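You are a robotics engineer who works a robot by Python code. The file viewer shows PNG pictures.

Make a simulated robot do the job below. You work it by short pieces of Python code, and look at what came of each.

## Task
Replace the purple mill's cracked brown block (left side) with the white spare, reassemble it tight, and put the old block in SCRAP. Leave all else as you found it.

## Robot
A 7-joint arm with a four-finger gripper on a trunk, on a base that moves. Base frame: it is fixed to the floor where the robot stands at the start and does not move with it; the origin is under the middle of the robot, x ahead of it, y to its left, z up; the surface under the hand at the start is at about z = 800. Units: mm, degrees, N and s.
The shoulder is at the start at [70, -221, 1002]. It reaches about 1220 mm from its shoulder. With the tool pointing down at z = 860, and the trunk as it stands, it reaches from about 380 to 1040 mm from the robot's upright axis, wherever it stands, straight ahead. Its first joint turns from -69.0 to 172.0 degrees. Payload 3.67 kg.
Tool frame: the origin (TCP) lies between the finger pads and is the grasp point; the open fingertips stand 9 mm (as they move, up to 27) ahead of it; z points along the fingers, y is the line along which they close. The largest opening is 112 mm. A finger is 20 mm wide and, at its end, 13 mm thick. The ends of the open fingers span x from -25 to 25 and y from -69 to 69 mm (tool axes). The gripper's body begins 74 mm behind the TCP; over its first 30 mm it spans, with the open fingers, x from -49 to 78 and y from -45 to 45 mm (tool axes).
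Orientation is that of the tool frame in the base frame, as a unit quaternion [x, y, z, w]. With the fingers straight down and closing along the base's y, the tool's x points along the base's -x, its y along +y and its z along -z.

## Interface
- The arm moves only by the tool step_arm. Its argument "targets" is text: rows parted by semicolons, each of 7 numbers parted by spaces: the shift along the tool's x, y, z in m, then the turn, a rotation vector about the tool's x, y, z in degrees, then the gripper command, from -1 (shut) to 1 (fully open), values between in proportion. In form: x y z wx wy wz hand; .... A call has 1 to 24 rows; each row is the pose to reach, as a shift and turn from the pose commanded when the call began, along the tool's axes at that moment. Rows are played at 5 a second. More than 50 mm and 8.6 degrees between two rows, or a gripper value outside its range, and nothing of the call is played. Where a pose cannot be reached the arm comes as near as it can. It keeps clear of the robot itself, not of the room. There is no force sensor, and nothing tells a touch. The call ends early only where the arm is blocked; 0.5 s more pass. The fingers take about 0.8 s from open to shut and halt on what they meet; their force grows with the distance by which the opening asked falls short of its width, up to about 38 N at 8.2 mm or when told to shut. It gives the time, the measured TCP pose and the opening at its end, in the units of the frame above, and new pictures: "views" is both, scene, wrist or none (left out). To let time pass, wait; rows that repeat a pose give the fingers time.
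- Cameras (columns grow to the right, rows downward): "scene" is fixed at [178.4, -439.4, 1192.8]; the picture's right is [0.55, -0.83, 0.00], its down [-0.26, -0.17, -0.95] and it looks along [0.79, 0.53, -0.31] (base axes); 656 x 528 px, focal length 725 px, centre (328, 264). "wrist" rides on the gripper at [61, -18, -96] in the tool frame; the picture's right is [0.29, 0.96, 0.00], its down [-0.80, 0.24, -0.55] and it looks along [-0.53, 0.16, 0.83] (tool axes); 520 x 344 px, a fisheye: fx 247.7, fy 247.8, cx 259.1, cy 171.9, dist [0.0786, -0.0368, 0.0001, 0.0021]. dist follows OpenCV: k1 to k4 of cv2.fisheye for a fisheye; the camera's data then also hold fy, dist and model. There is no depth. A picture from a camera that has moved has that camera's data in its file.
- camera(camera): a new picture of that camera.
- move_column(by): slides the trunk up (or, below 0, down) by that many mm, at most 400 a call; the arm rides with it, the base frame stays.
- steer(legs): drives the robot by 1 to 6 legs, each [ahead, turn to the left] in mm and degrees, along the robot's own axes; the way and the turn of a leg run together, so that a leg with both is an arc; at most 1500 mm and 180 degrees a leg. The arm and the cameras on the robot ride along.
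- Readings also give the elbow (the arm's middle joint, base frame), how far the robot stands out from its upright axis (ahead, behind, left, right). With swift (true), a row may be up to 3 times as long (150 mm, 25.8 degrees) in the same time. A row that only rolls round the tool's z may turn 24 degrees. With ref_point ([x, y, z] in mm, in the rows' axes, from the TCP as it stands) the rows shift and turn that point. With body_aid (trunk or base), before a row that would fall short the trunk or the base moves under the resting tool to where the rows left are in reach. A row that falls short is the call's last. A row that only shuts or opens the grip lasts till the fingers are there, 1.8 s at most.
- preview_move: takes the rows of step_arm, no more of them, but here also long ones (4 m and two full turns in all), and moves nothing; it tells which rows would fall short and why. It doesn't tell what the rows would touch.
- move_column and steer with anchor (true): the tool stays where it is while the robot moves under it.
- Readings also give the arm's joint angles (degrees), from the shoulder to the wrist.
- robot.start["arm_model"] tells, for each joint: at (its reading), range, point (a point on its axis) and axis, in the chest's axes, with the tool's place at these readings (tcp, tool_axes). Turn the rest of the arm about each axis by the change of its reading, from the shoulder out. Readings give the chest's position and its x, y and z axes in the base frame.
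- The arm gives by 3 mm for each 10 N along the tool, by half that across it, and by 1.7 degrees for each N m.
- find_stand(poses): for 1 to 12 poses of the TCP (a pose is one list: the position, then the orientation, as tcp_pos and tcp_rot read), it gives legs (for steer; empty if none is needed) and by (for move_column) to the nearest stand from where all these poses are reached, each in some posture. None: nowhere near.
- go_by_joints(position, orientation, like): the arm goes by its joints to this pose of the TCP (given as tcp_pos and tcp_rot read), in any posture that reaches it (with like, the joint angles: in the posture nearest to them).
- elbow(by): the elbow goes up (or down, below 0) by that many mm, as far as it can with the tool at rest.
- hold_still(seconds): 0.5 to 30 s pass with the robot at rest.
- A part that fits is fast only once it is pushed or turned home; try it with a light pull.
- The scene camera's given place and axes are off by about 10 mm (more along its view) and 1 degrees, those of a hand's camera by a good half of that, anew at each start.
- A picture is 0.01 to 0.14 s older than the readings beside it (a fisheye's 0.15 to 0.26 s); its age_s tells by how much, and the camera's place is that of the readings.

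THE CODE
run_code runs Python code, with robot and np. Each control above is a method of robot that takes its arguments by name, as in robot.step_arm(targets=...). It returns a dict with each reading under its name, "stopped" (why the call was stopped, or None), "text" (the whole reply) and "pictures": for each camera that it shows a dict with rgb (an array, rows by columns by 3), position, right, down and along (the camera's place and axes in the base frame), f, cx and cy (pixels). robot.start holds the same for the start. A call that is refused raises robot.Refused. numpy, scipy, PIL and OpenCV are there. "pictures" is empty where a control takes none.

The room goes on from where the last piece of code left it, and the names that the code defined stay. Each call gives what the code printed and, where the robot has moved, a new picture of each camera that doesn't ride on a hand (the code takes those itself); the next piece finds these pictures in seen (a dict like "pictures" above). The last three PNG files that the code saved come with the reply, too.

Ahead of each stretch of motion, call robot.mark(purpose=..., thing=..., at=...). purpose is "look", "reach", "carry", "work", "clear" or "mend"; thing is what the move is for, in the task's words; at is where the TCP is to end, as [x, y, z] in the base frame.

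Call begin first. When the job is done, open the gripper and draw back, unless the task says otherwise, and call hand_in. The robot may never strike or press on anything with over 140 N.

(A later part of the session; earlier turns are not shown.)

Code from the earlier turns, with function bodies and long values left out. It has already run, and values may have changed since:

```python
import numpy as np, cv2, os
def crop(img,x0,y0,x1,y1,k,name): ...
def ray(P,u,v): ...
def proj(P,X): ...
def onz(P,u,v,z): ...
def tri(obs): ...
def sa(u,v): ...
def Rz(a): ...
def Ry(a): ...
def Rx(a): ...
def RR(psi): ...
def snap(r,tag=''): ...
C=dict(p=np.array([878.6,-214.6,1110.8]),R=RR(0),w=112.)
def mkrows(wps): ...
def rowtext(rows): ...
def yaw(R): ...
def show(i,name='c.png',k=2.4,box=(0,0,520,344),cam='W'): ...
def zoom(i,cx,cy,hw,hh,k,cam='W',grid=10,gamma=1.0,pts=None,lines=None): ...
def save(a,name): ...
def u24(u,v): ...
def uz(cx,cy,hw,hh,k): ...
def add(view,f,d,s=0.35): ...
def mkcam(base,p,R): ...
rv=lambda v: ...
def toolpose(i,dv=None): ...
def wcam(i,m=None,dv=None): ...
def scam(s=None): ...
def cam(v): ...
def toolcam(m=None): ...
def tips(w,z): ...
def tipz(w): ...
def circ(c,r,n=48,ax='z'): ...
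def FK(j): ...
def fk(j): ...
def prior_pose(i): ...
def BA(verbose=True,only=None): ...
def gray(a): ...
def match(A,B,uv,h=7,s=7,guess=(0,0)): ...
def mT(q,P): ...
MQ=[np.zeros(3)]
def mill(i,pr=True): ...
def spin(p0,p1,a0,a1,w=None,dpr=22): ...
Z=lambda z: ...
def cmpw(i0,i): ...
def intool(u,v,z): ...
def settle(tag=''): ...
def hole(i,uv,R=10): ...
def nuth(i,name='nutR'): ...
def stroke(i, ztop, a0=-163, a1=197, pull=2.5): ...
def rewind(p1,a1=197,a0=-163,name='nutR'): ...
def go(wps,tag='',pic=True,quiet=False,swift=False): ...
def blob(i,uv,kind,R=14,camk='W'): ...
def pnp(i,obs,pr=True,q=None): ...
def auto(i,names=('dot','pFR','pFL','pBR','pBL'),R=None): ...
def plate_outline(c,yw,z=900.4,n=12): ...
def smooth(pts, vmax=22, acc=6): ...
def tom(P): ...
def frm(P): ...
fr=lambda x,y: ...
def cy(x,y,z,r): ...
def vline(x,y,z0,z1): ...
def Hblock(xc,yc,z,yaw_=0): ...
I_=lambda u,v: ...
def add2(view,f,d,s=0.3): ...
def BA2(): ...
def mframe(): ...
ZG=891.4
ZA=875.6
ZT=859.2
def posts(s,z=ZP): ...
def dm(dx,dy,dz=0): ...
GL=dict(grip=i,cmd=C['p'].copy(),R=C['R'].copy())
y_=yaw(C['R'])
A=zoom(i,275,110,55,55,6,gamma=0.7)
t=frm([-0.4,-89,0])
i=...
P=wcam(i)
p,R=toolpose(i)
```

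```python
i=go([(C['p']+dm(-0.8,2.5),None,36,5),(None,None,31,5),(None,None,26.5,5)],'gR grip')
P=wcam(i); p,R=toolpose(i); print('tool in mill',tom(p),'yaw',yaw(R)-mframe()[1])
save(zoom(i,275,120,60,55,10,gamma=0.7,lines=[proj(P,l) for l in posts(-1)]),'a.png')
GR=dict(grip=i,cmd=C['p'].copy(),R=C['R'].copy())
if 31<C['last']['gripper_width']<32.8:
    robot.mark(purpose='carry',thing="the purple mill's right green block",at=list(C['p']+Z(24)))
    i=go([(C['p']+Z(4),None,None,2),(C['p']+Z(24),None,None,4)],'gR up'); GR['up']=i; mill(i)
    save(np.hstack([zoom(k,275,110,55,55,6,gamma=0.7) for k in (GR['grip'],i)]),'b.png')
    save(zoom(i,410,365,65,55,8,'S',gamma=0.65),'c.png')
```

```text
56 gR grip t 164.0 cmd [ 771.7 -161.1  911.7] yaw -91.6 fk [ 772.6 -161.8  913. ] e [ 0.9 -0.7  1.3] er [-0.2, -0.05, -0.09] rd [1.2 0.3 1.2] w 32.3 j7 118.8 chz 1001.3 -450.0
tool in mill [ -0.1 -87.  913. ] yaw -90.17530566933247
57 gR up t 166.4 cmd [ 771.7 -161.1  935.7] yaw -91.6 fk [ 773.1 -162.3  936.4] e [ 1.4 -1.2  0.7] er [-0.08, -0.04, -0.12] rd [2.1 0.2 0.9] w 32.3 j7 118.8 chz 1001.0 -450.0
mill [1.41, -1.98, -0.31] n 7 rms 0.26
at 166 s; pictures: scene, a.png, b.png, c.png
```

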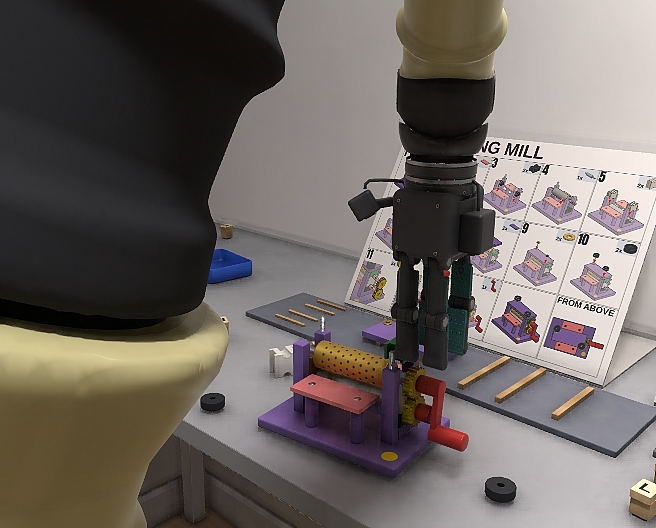

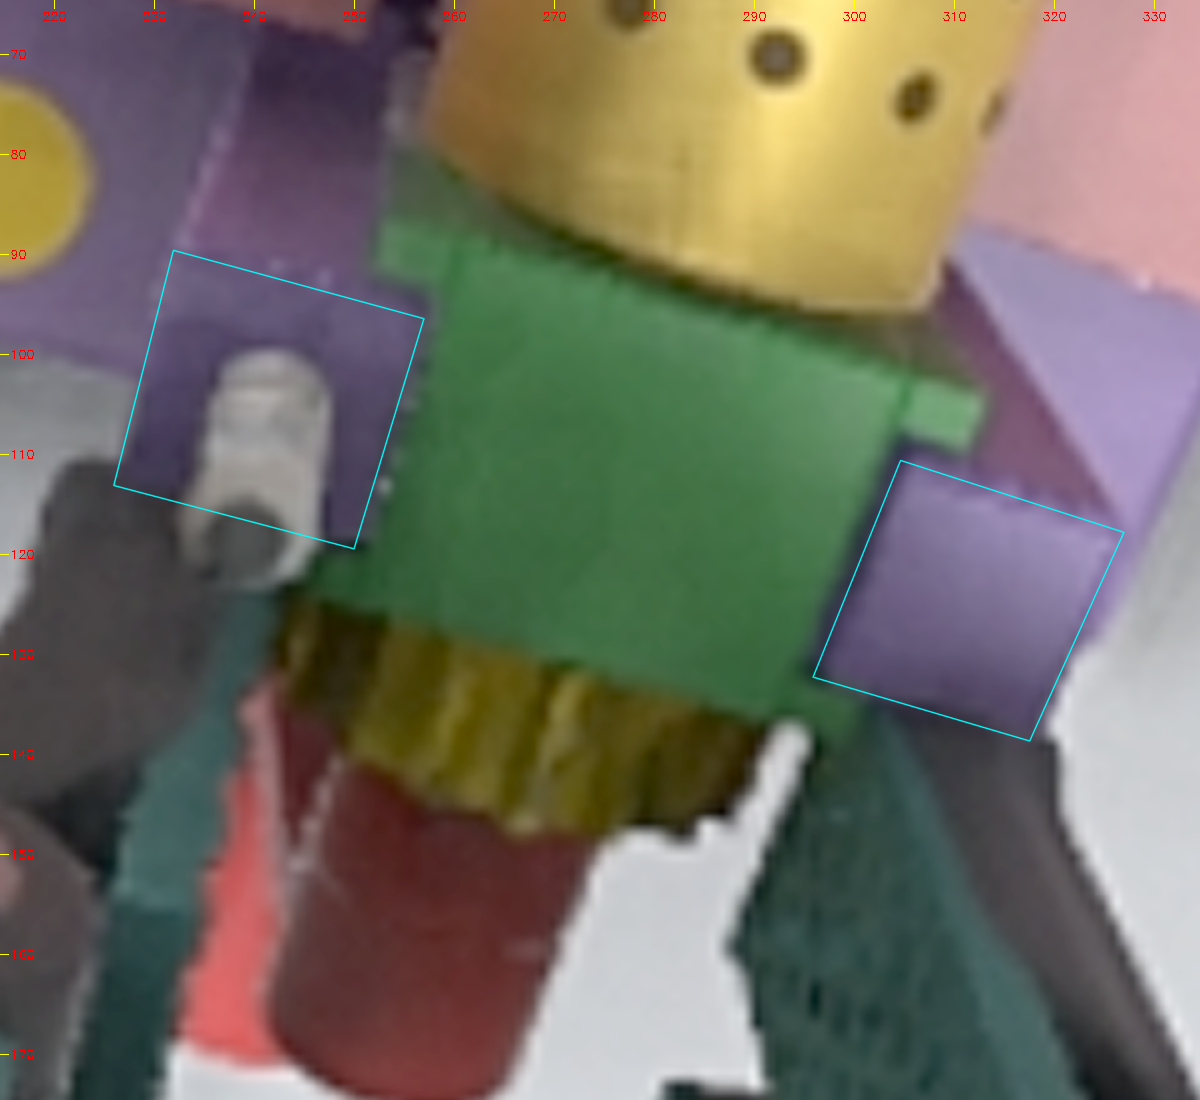

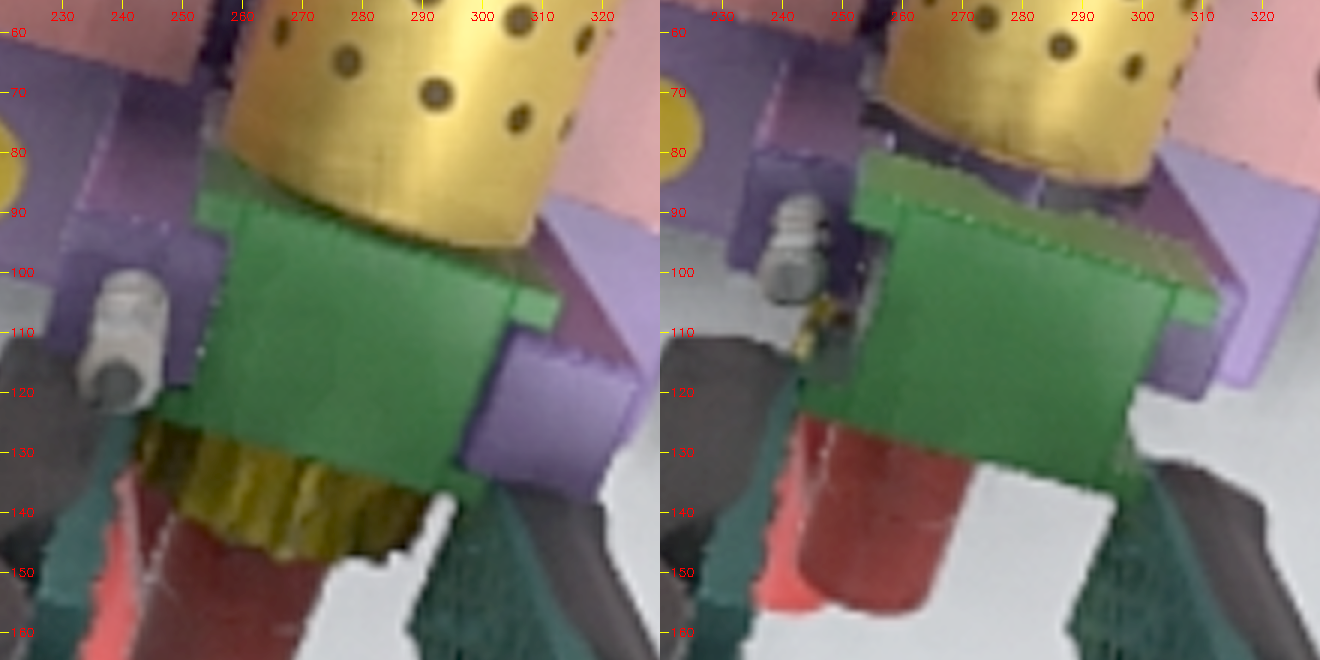

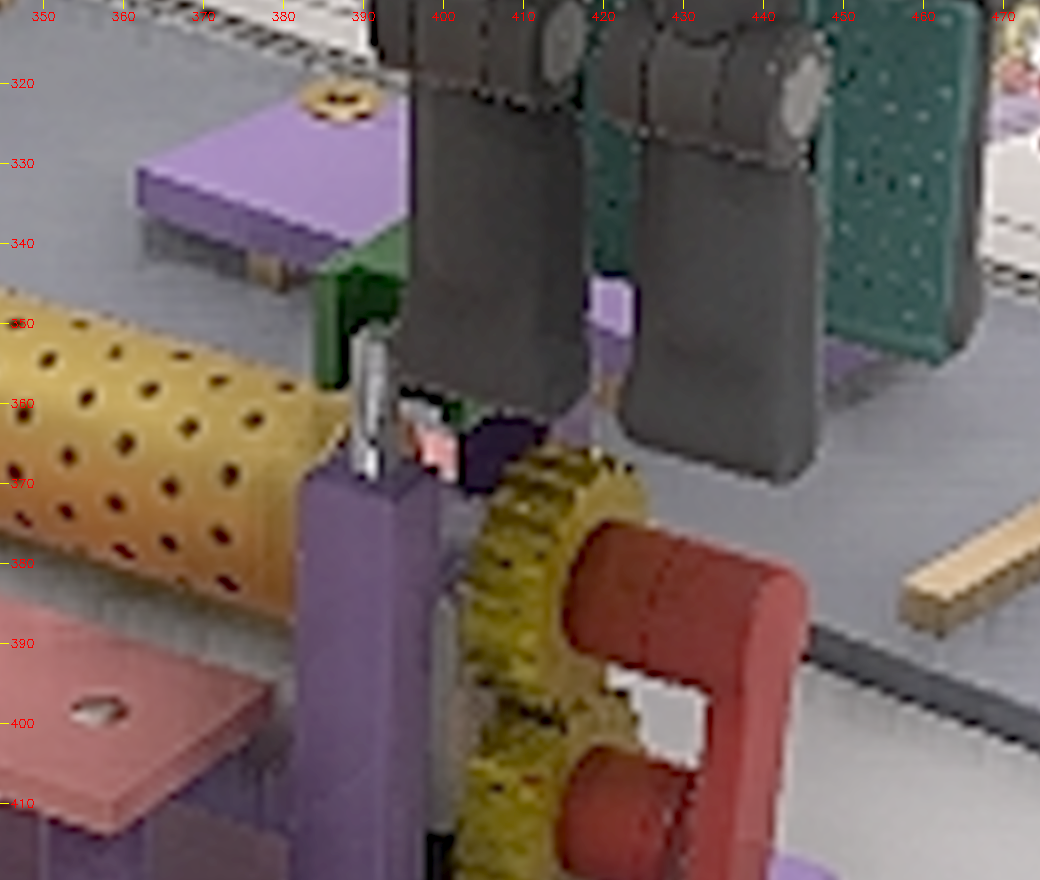

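```python
robot.mark(purpose='carry',thing="the purple mill's right green block",at=[828,-272,836])
i=go(smooth([([771.7,-161.1,965],y_),([800,-225,962],y_),([828,-272,915],y_),([828,-272,843],y_)],vmax=30,acc=8)+[([828,-272,836],None,None,2)],'gR down')
i0=i
robot.mark(purpose='clear',thing="the purple mill's right green block",at=[828,-272,880])
i=go([(None,None,33,5),(None,None,42,5)],'gR left'); GR['rest']=i; GR['rest_cmd']=C['p'].copy()
save(np.hstack([zoom(k,275,110,45,55,5,gamma=0.7) for k in (GR['up'],i0,i)]),'c.png')
robot.mark(purpose='reach',thing="the purple mill's upper roller",at=list(frm([0,-16,896])))
t=frm([-0.9,-15.5,0])
i=go(smooth([([828,-272,900],y_),([810,-215,960],y_),([t[0],t[1],960],y_),([t[0],t[1],915],y_)],vmax=35,acc=10)+[(t+Z(896),None,None,6)],'roller pre'); mill(i)
P=wcam(i); p,R=toolpose(i); print('tool in mill',tom(p),'yaw',yaw(R)-mframe()[1])
save(zoom(i,270,130,110,125,5,gamma=0.75,lines=[proj(P,l) for l in posts(-1)+posts(1)+[cy(0,43.3,ZA,15),cy(0,-43.3,ZA,15)]]),'a.png')
save(zoom(i,385,390,115,80,6,'S',gamma=0.7),'b.png')
```

```text
58 gR down t 170.1 cmd [ 828. -272.  836.] yaw -91.6 fk [ 829.2 -272.   836.6] e [1.2 0.  0.6] er [-0.08, 0.05, -0.09] rd [2.  0.5 0.2] w 32.3 j7 112.1 chz 1000.8 -450.0
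59 gR left t 172.0 cmd [ 828. -272.  836.] yaw -91.6 fk [ 829.1 -271.7  836.6] e [1.1 0.3 0.6] er [-0.02, 0.07, -0.17] rd [1.6 0.5 0.1] w 42.0 j7 112.1 chz 1000.8 -450.0
60 roller pre t 176.1 cmd [773.6 -90.4 896. ] yaw -91.6 fk [775.8 -90.9 897. ] e [ 2.1 -0.5  1. ] er [0.03, -0.06, -0.19] rd [1.3 0.4 1.6] w 42.0 j7 123.1 chz 1001.3 -450.0
mill [1.38, -1.76, -0.22] n 8 rms 0.39
tool in mill [  1.2 -16.1 897. ] yaw -90.29442737920114
at 176 s; pictures: scene, c.png, a.png, b.png
```

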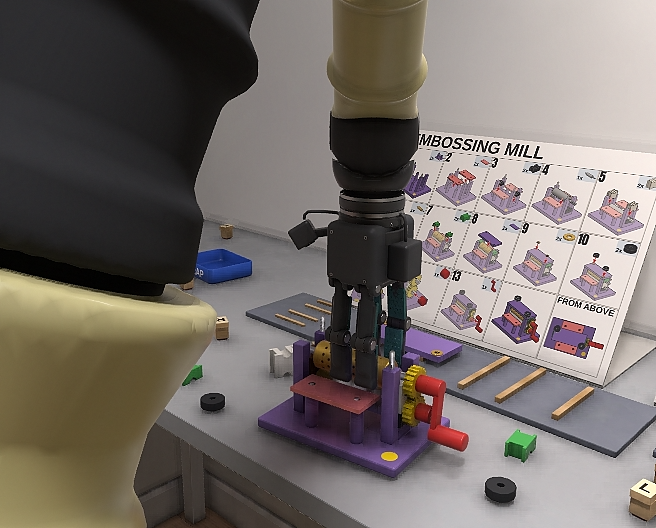

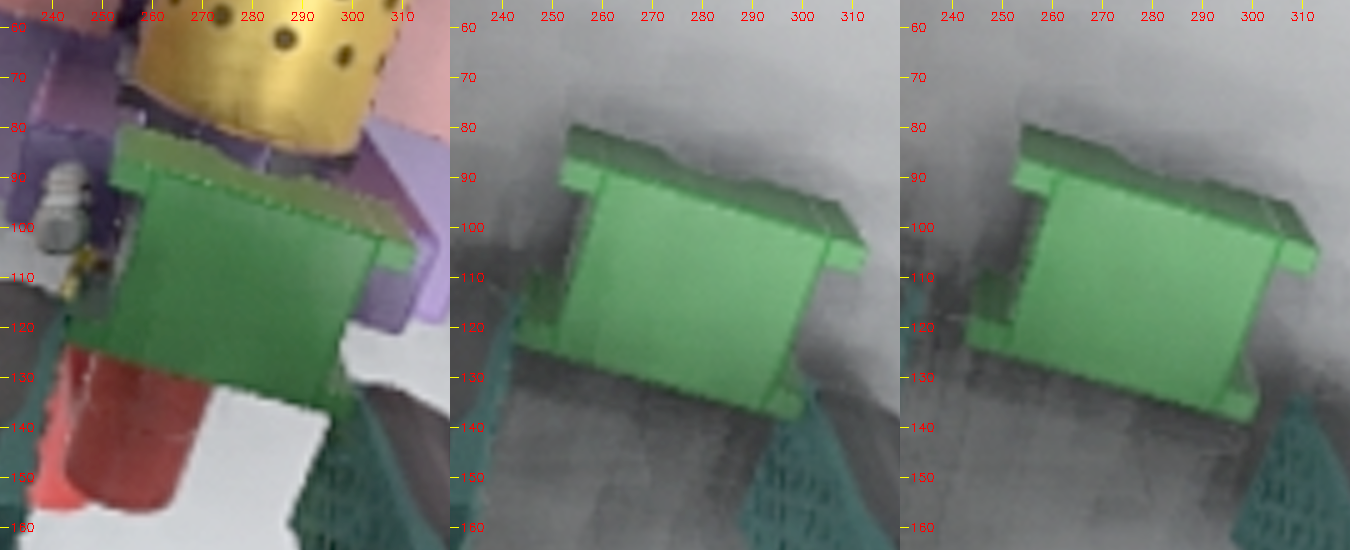

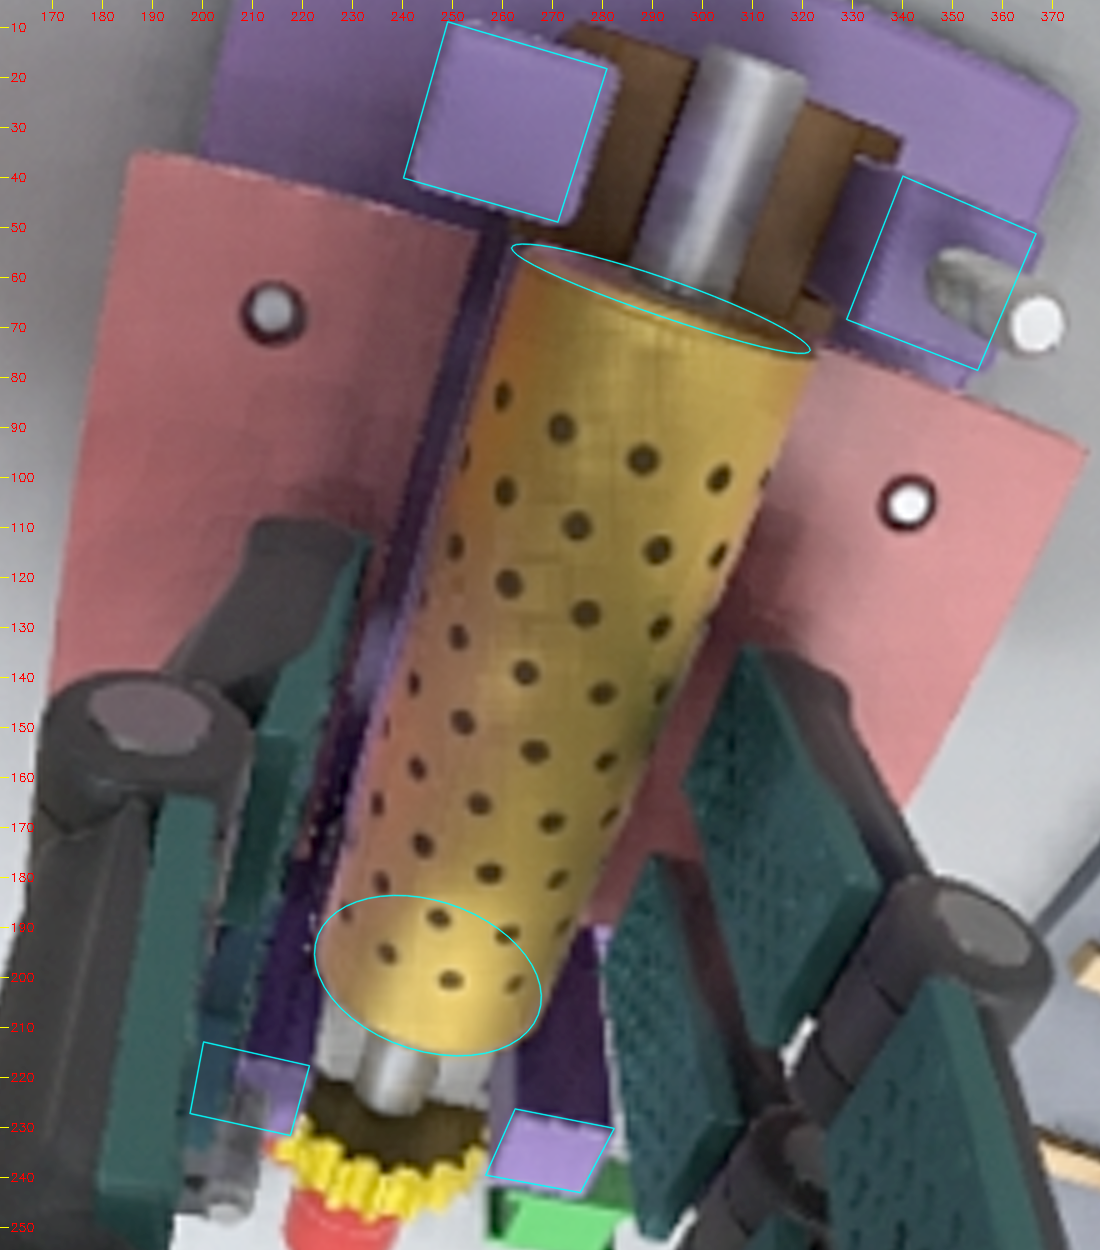

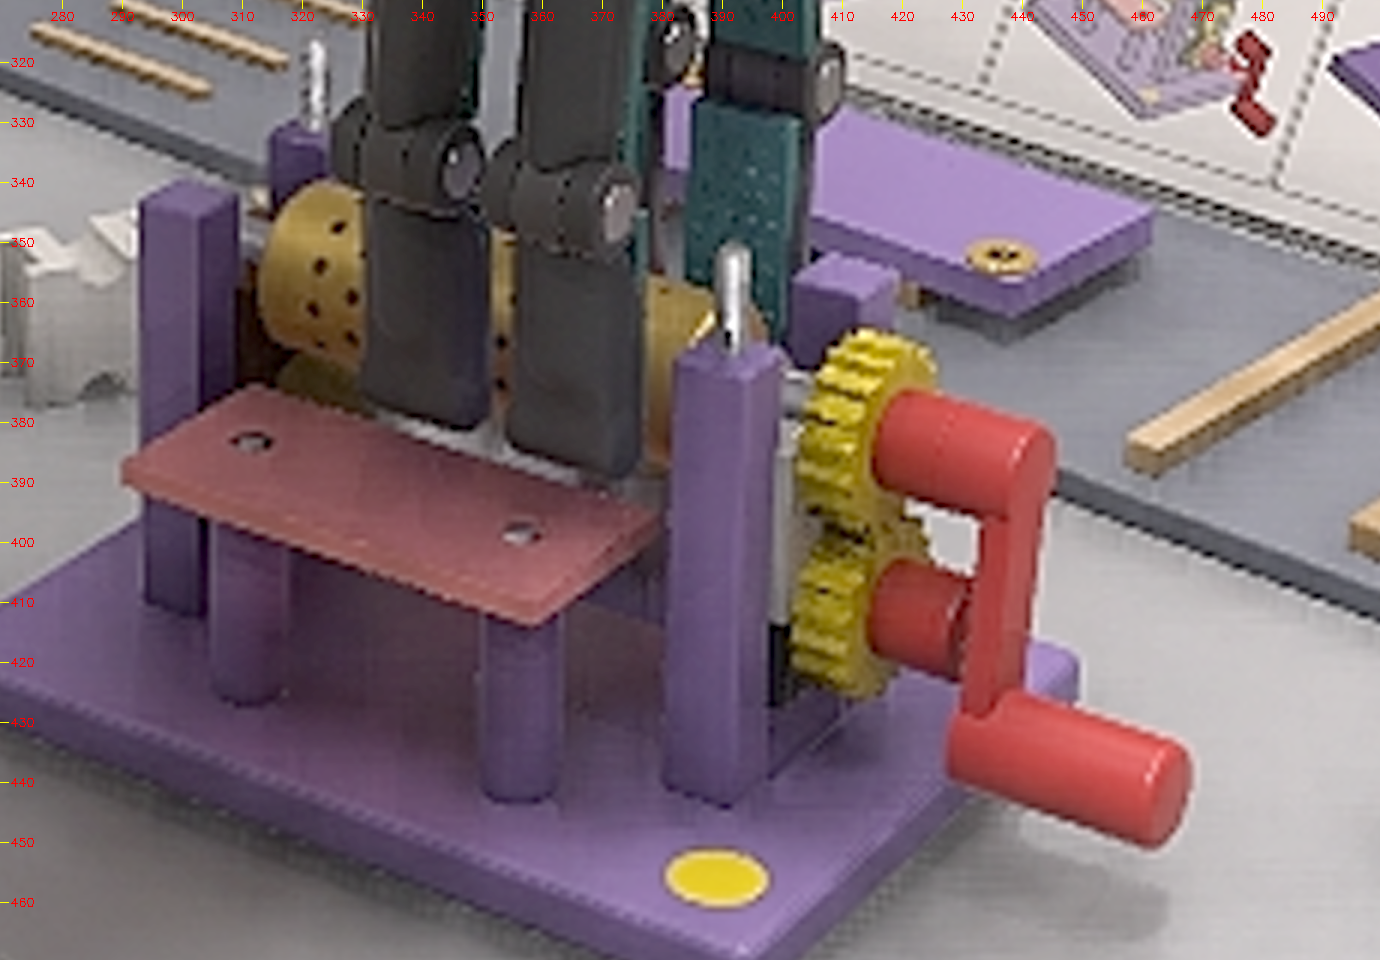

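```python
MQ[0]=np.array([1.46,-1.76,-0.14])
i=go([(C['p']+dm(-1.0,0.2),-91.4,34,5),(None,None,27,5),(None,None,18,5)],'roller grip')
RO=dict(grip=i,cmd=C['p'].copy(),R=C['R'].copy()); print('tool in mill',tom(toolpose(i)[0]))
robot.mark(purpose='carry',thing="the purple mill's upper roller",at=list(C['p']+Z(46)))
i=go([(C['p']+Z(4),None,None,2),(C['p']+Z(18),None,None,3.5)],'roller up'); RO['up']=i; print('tool in mill',tom(toolpose(i)[0]))
save(np.hstack([zoom(k,280,130,85,125,4,gamma=0.7) for k in (RO['grip'],i)]),'a.png')
save(zoom(i,385,380,115,80,6,'S',gamma=0.7),'b.png')
```

```text
61 roller grip t 177.4 cmd [772.6 -90.2 896. ] yaw -91.4 fk [774.4 -91.4 895.9] e [ 1.7 -1.2 -0.1] er [-0.08, -0.02, 0.11] rd [2.  0.1 0.1] w 29.5 j7 122.8 chz 1001.3 -450.0
tool in mill [ -0.2 -16.7 895.9]
62 roller up t 179.5 cmd [772.6 -90.2 914. ] yaw -91.4 fk [773.3 -90.  913.9] e [ 0.6  0.2 -0.1] er [-0.15, 0.04, 0.15] rd [2.  1.3 0.6] w 29.5 j7 122.3 chz 1002.7 -450.0
tool in mill [ -1.4 -15.3 913.9]
at 179 s; pictures: scene, a.png, b.png
```

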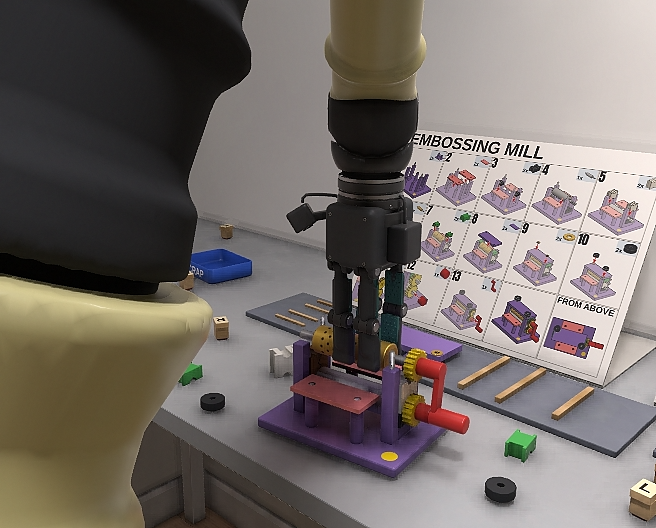

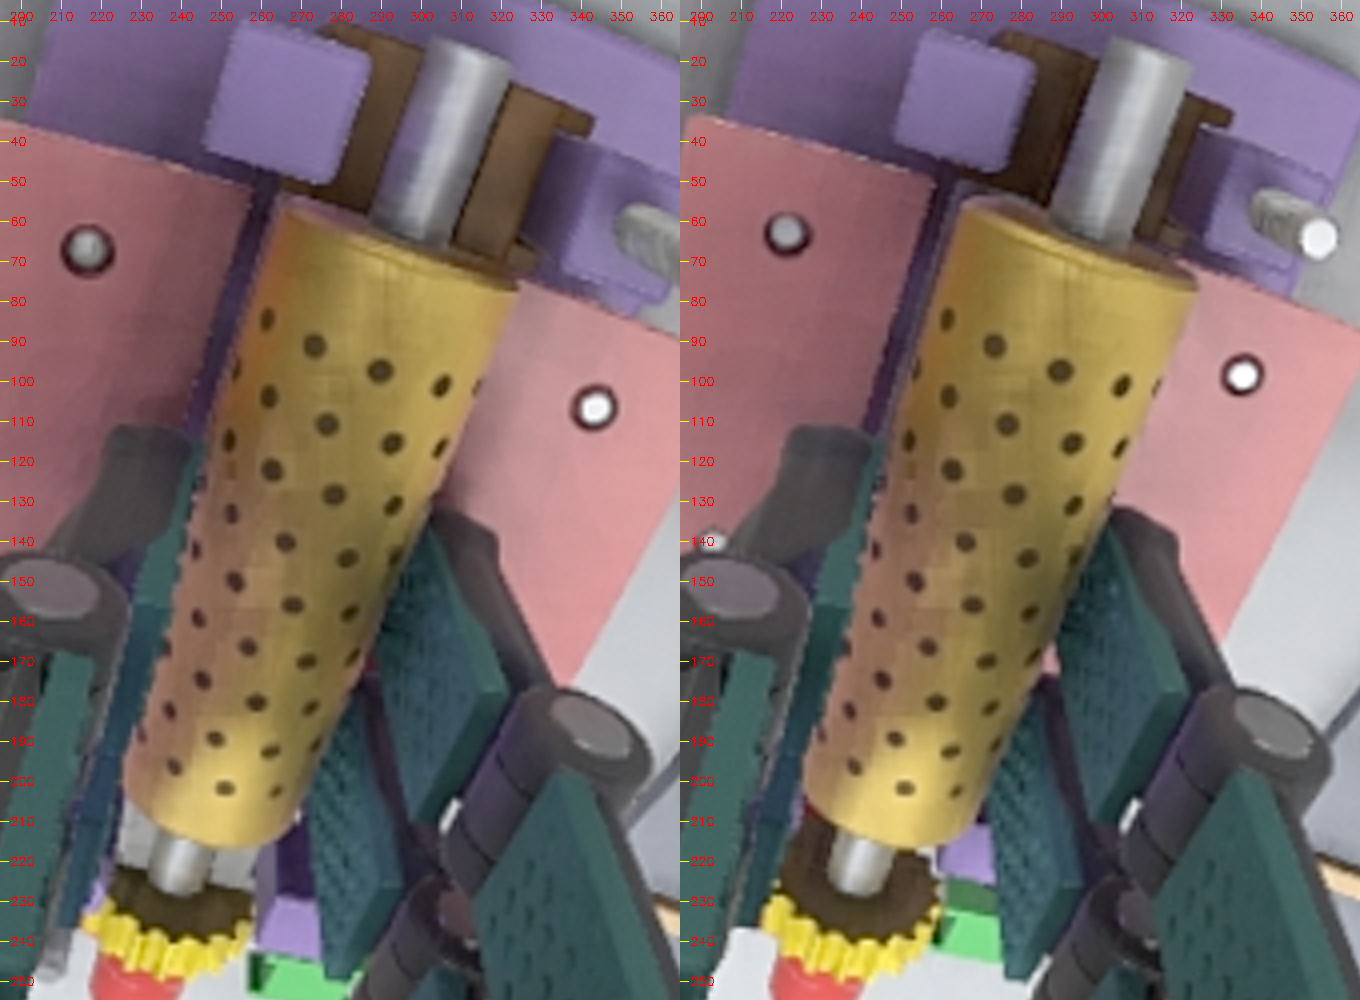

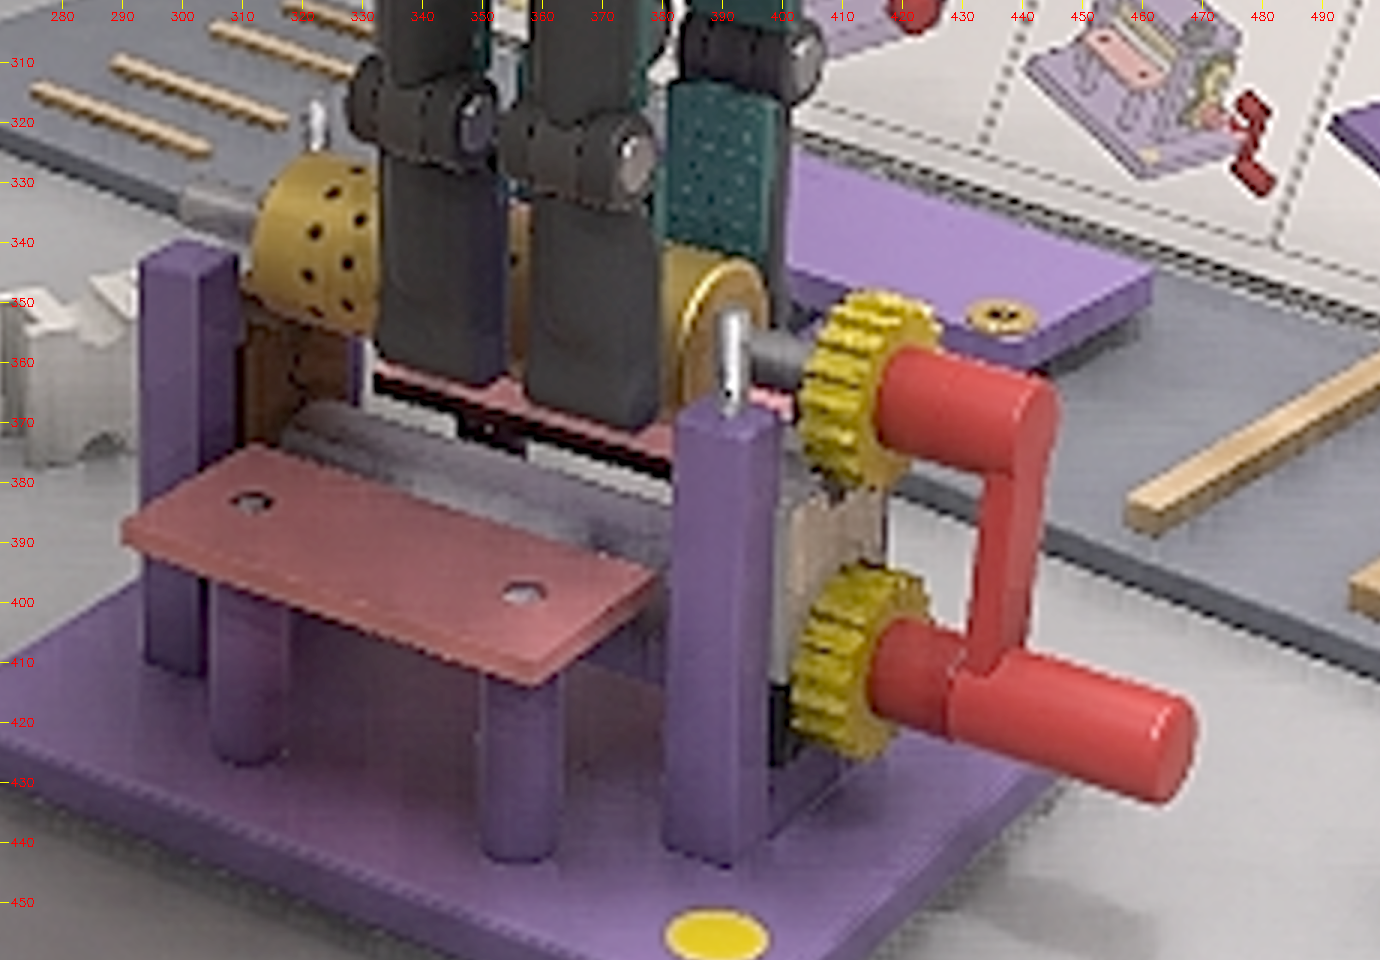

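```python
def Rm_(ax=0,ay=0,psi=-90):
    y=mframe()[1]; return Rz(y)@Rx(ax)@Ry(ay)@RR(psi)
ex=np.array([-1.0,0.2,0])
tgt=frm([46,15.5,894.6])+ex
robot.mark(purpose='carry',thing="the purple mill's upper roller",at=list(tgt))
i=go([(frm([-0.3,-16.3,938])+ex,None,None,6),(frm([8,-16.3,947])+ex,None,None,7),(frm([38,-10,947])+ex,None,None,11),(frm([47,4,940])+ex,None,None,10),(frm([47,15.5,922])+ex,Rm_(-1.25),None,8),(frm([46,15.5,902])+ex,None,None,5)],'roller over table')
print('tool in mill',tom(toolpose(i)[0]))
save(zoom(i,260,130,120,130,4.5,gamma=0.7),'a.png')
save(zoom(i,385,380,115,80,6,'S',gamma=0.7),'b.png')
```

```text
63 roller over table t 184.5 cmd [820.4 -60.1 902. ] yaw -91.4 fk [821.4 -61.6 902.1] e [ 1.1 -1.5  0.1] er [0.16, 0.23, 0.11] rd [ 0.9 -0.9  1.1] w 29.5 j7 122.7 chz 1003.1 -450.0
tool in mill [ 46.1  14.2 902.1]
at 185 s; pictures: scene, a.png, b.png
```

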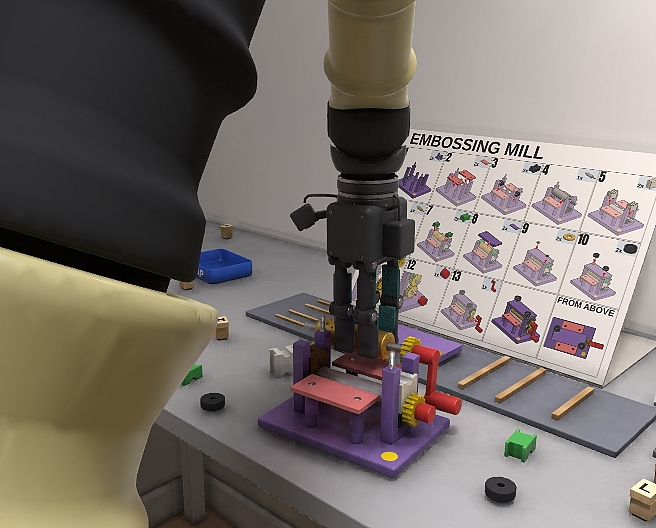

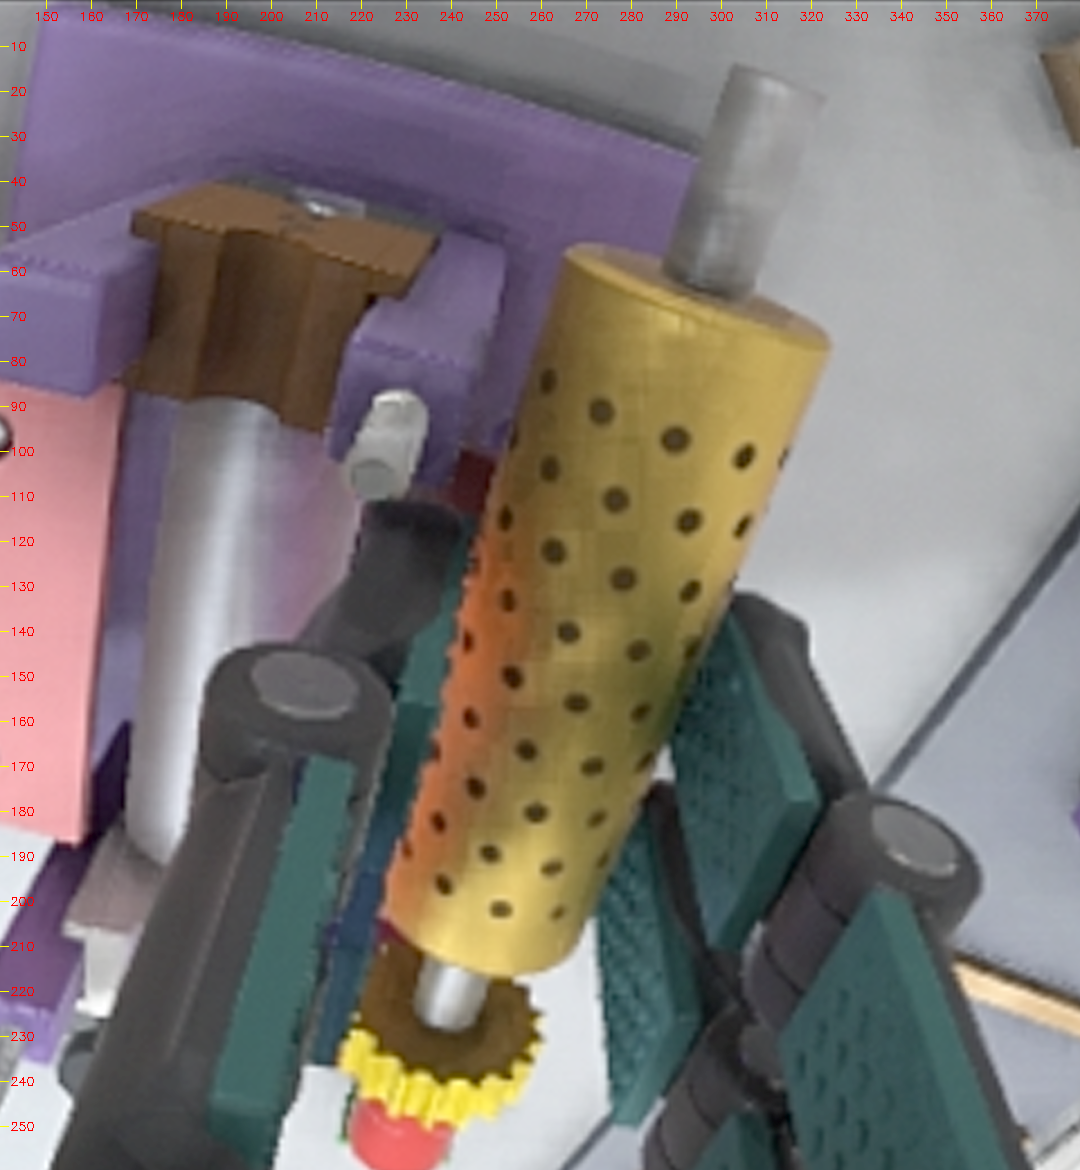

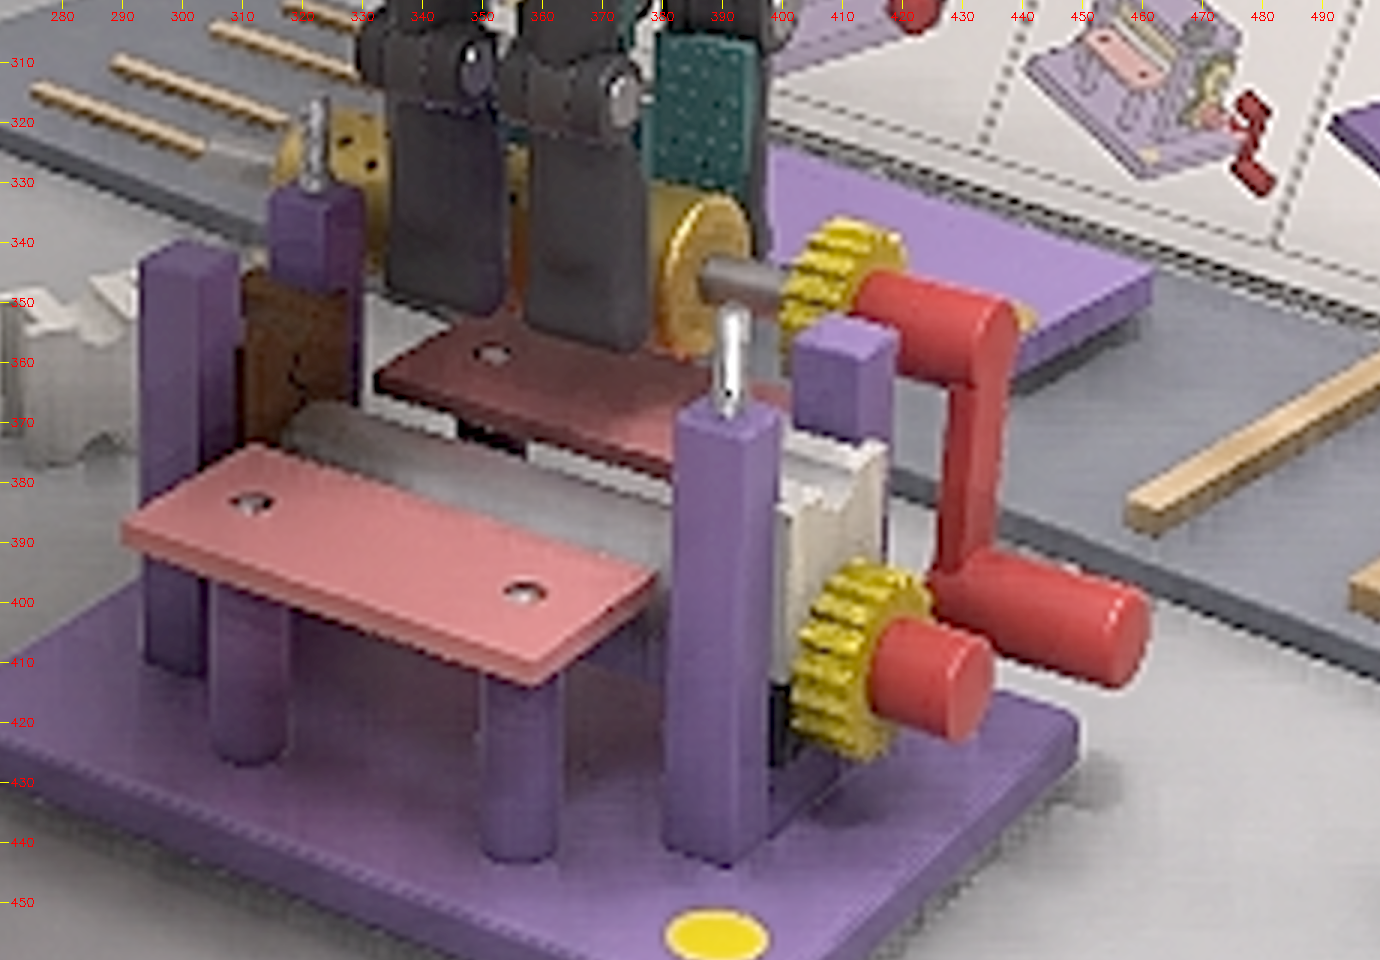

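```python
i=go([(frm([46,17,897])+ex,None,None,2.6),(frm([46,17,894.3])+ex,None,None,1.4)],'roller touch'); i0=i
print('tool in mill',tom(toolpose(i)[0]))
robot.mark(purpose='clear',thing="the purple mill's upper roller",at=list(C['p']))
i=go([(None,None,27,5),(None,None,31,5),(None,None,38,5)],'roller left'); RO['touch']=i0
i1=settle(); RO['rest']=i1; RO['rest_cmd']=C['p'].copy(); RO['rest_R']=C['R'].copy()
save(np.hstack([zoom(k,275,130,55,125,4,gamma=0.7) for k in (i0,i,i1)]),'a.png')
save(np.hstack([zoom(k,400,375,65,70,5,'S',gamma=0.7) for k in (i0,i1)]),'b.png')
```

```text
64 roller touch t 186.3 cmd [820.4 -58.6 894.3] yaw -91.4 fk [821.4 -58.8 894.5] e [ 1.  -0.1  0.2] er [0.25, 0.27, 0.15] rd [2.5 0.5 1.1] w 29.5 j7 122.8 chz 1003.1 -450.0
tool in mill [ 46.   17.1 894.5]
65 roller left t 187.9 cmd [820.4 -58.6 894.3] yaw -91.4 fk [822.4 -58.7 894.5] e [ 2.  -0.1  0.2] er [0.03, -0.26, -0.02] rd [2.3 0.2 1.3] w 38.5 j7 123.0 chz 1003.1 -450.0
at 188 s; pictures: scene, a.png, b.png
```

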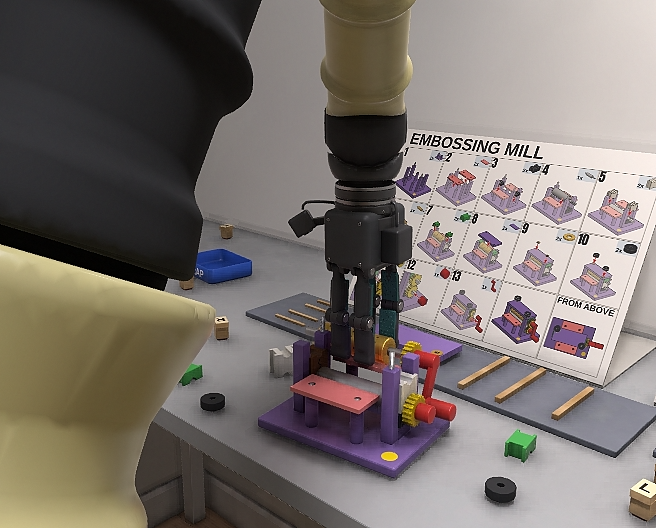

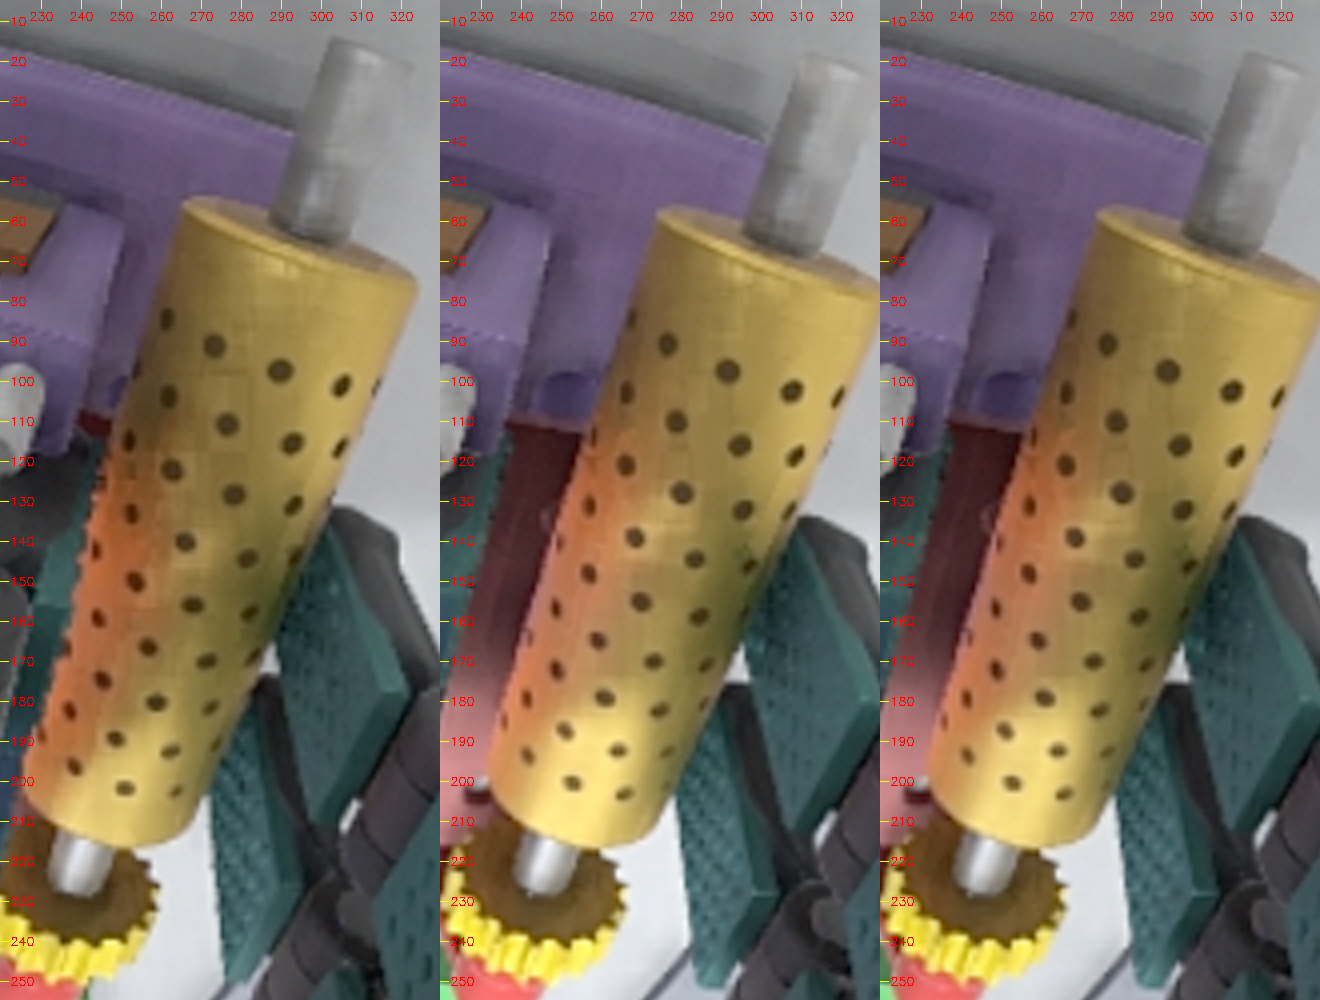

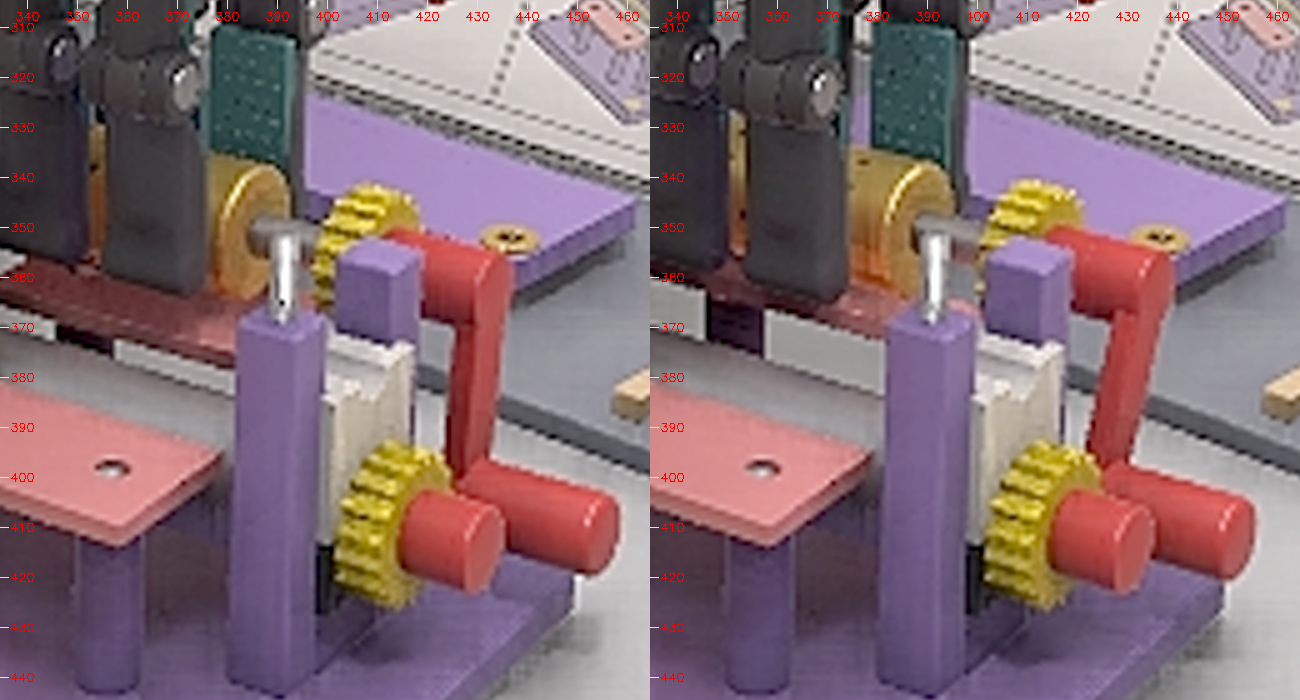

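```python
save(np.vstack([np.hstack([zoom(k,365,365,45,25,8,'S',gamma=0.55) for k in (63,64)]),np.hstack([zoom(k,365,365,45,25,8,'S',gamma=0.55) for k in (65,66)])]),'a.png')
save(np.hstack([zoom(k,250,150,35,70,8,gamma=0.6) for k in (64,66)]),'b.png')
P=wcam(49); f=uz(260,140,120,125,5)
print([tom(onz(P,*f(*p),ZT)) for p in [(968,495),(787,880),(297,298),(413,793)]])
Sc=scam()
print('pillar',tom(onz(Sc,348.8,438.5,812.7)),tom(onz(Sc,362.6,439.5,812.7)), tom(onz(Sc,355.7,443.3,812.7)))
```

```text
[array([ 56.1,  43. , 859.2]), array([ 56.8, -41.5, 859.2]), array([-56.4,  42.6, 859.2]), array([-18.5, -42.5, 859.2])]
pillar [-39.9 -20.3 812.7] [-33.4 -32.7 812.7] [-43.6 -31.  812.7]
at 188 s; pictures: a.png, b.png
```

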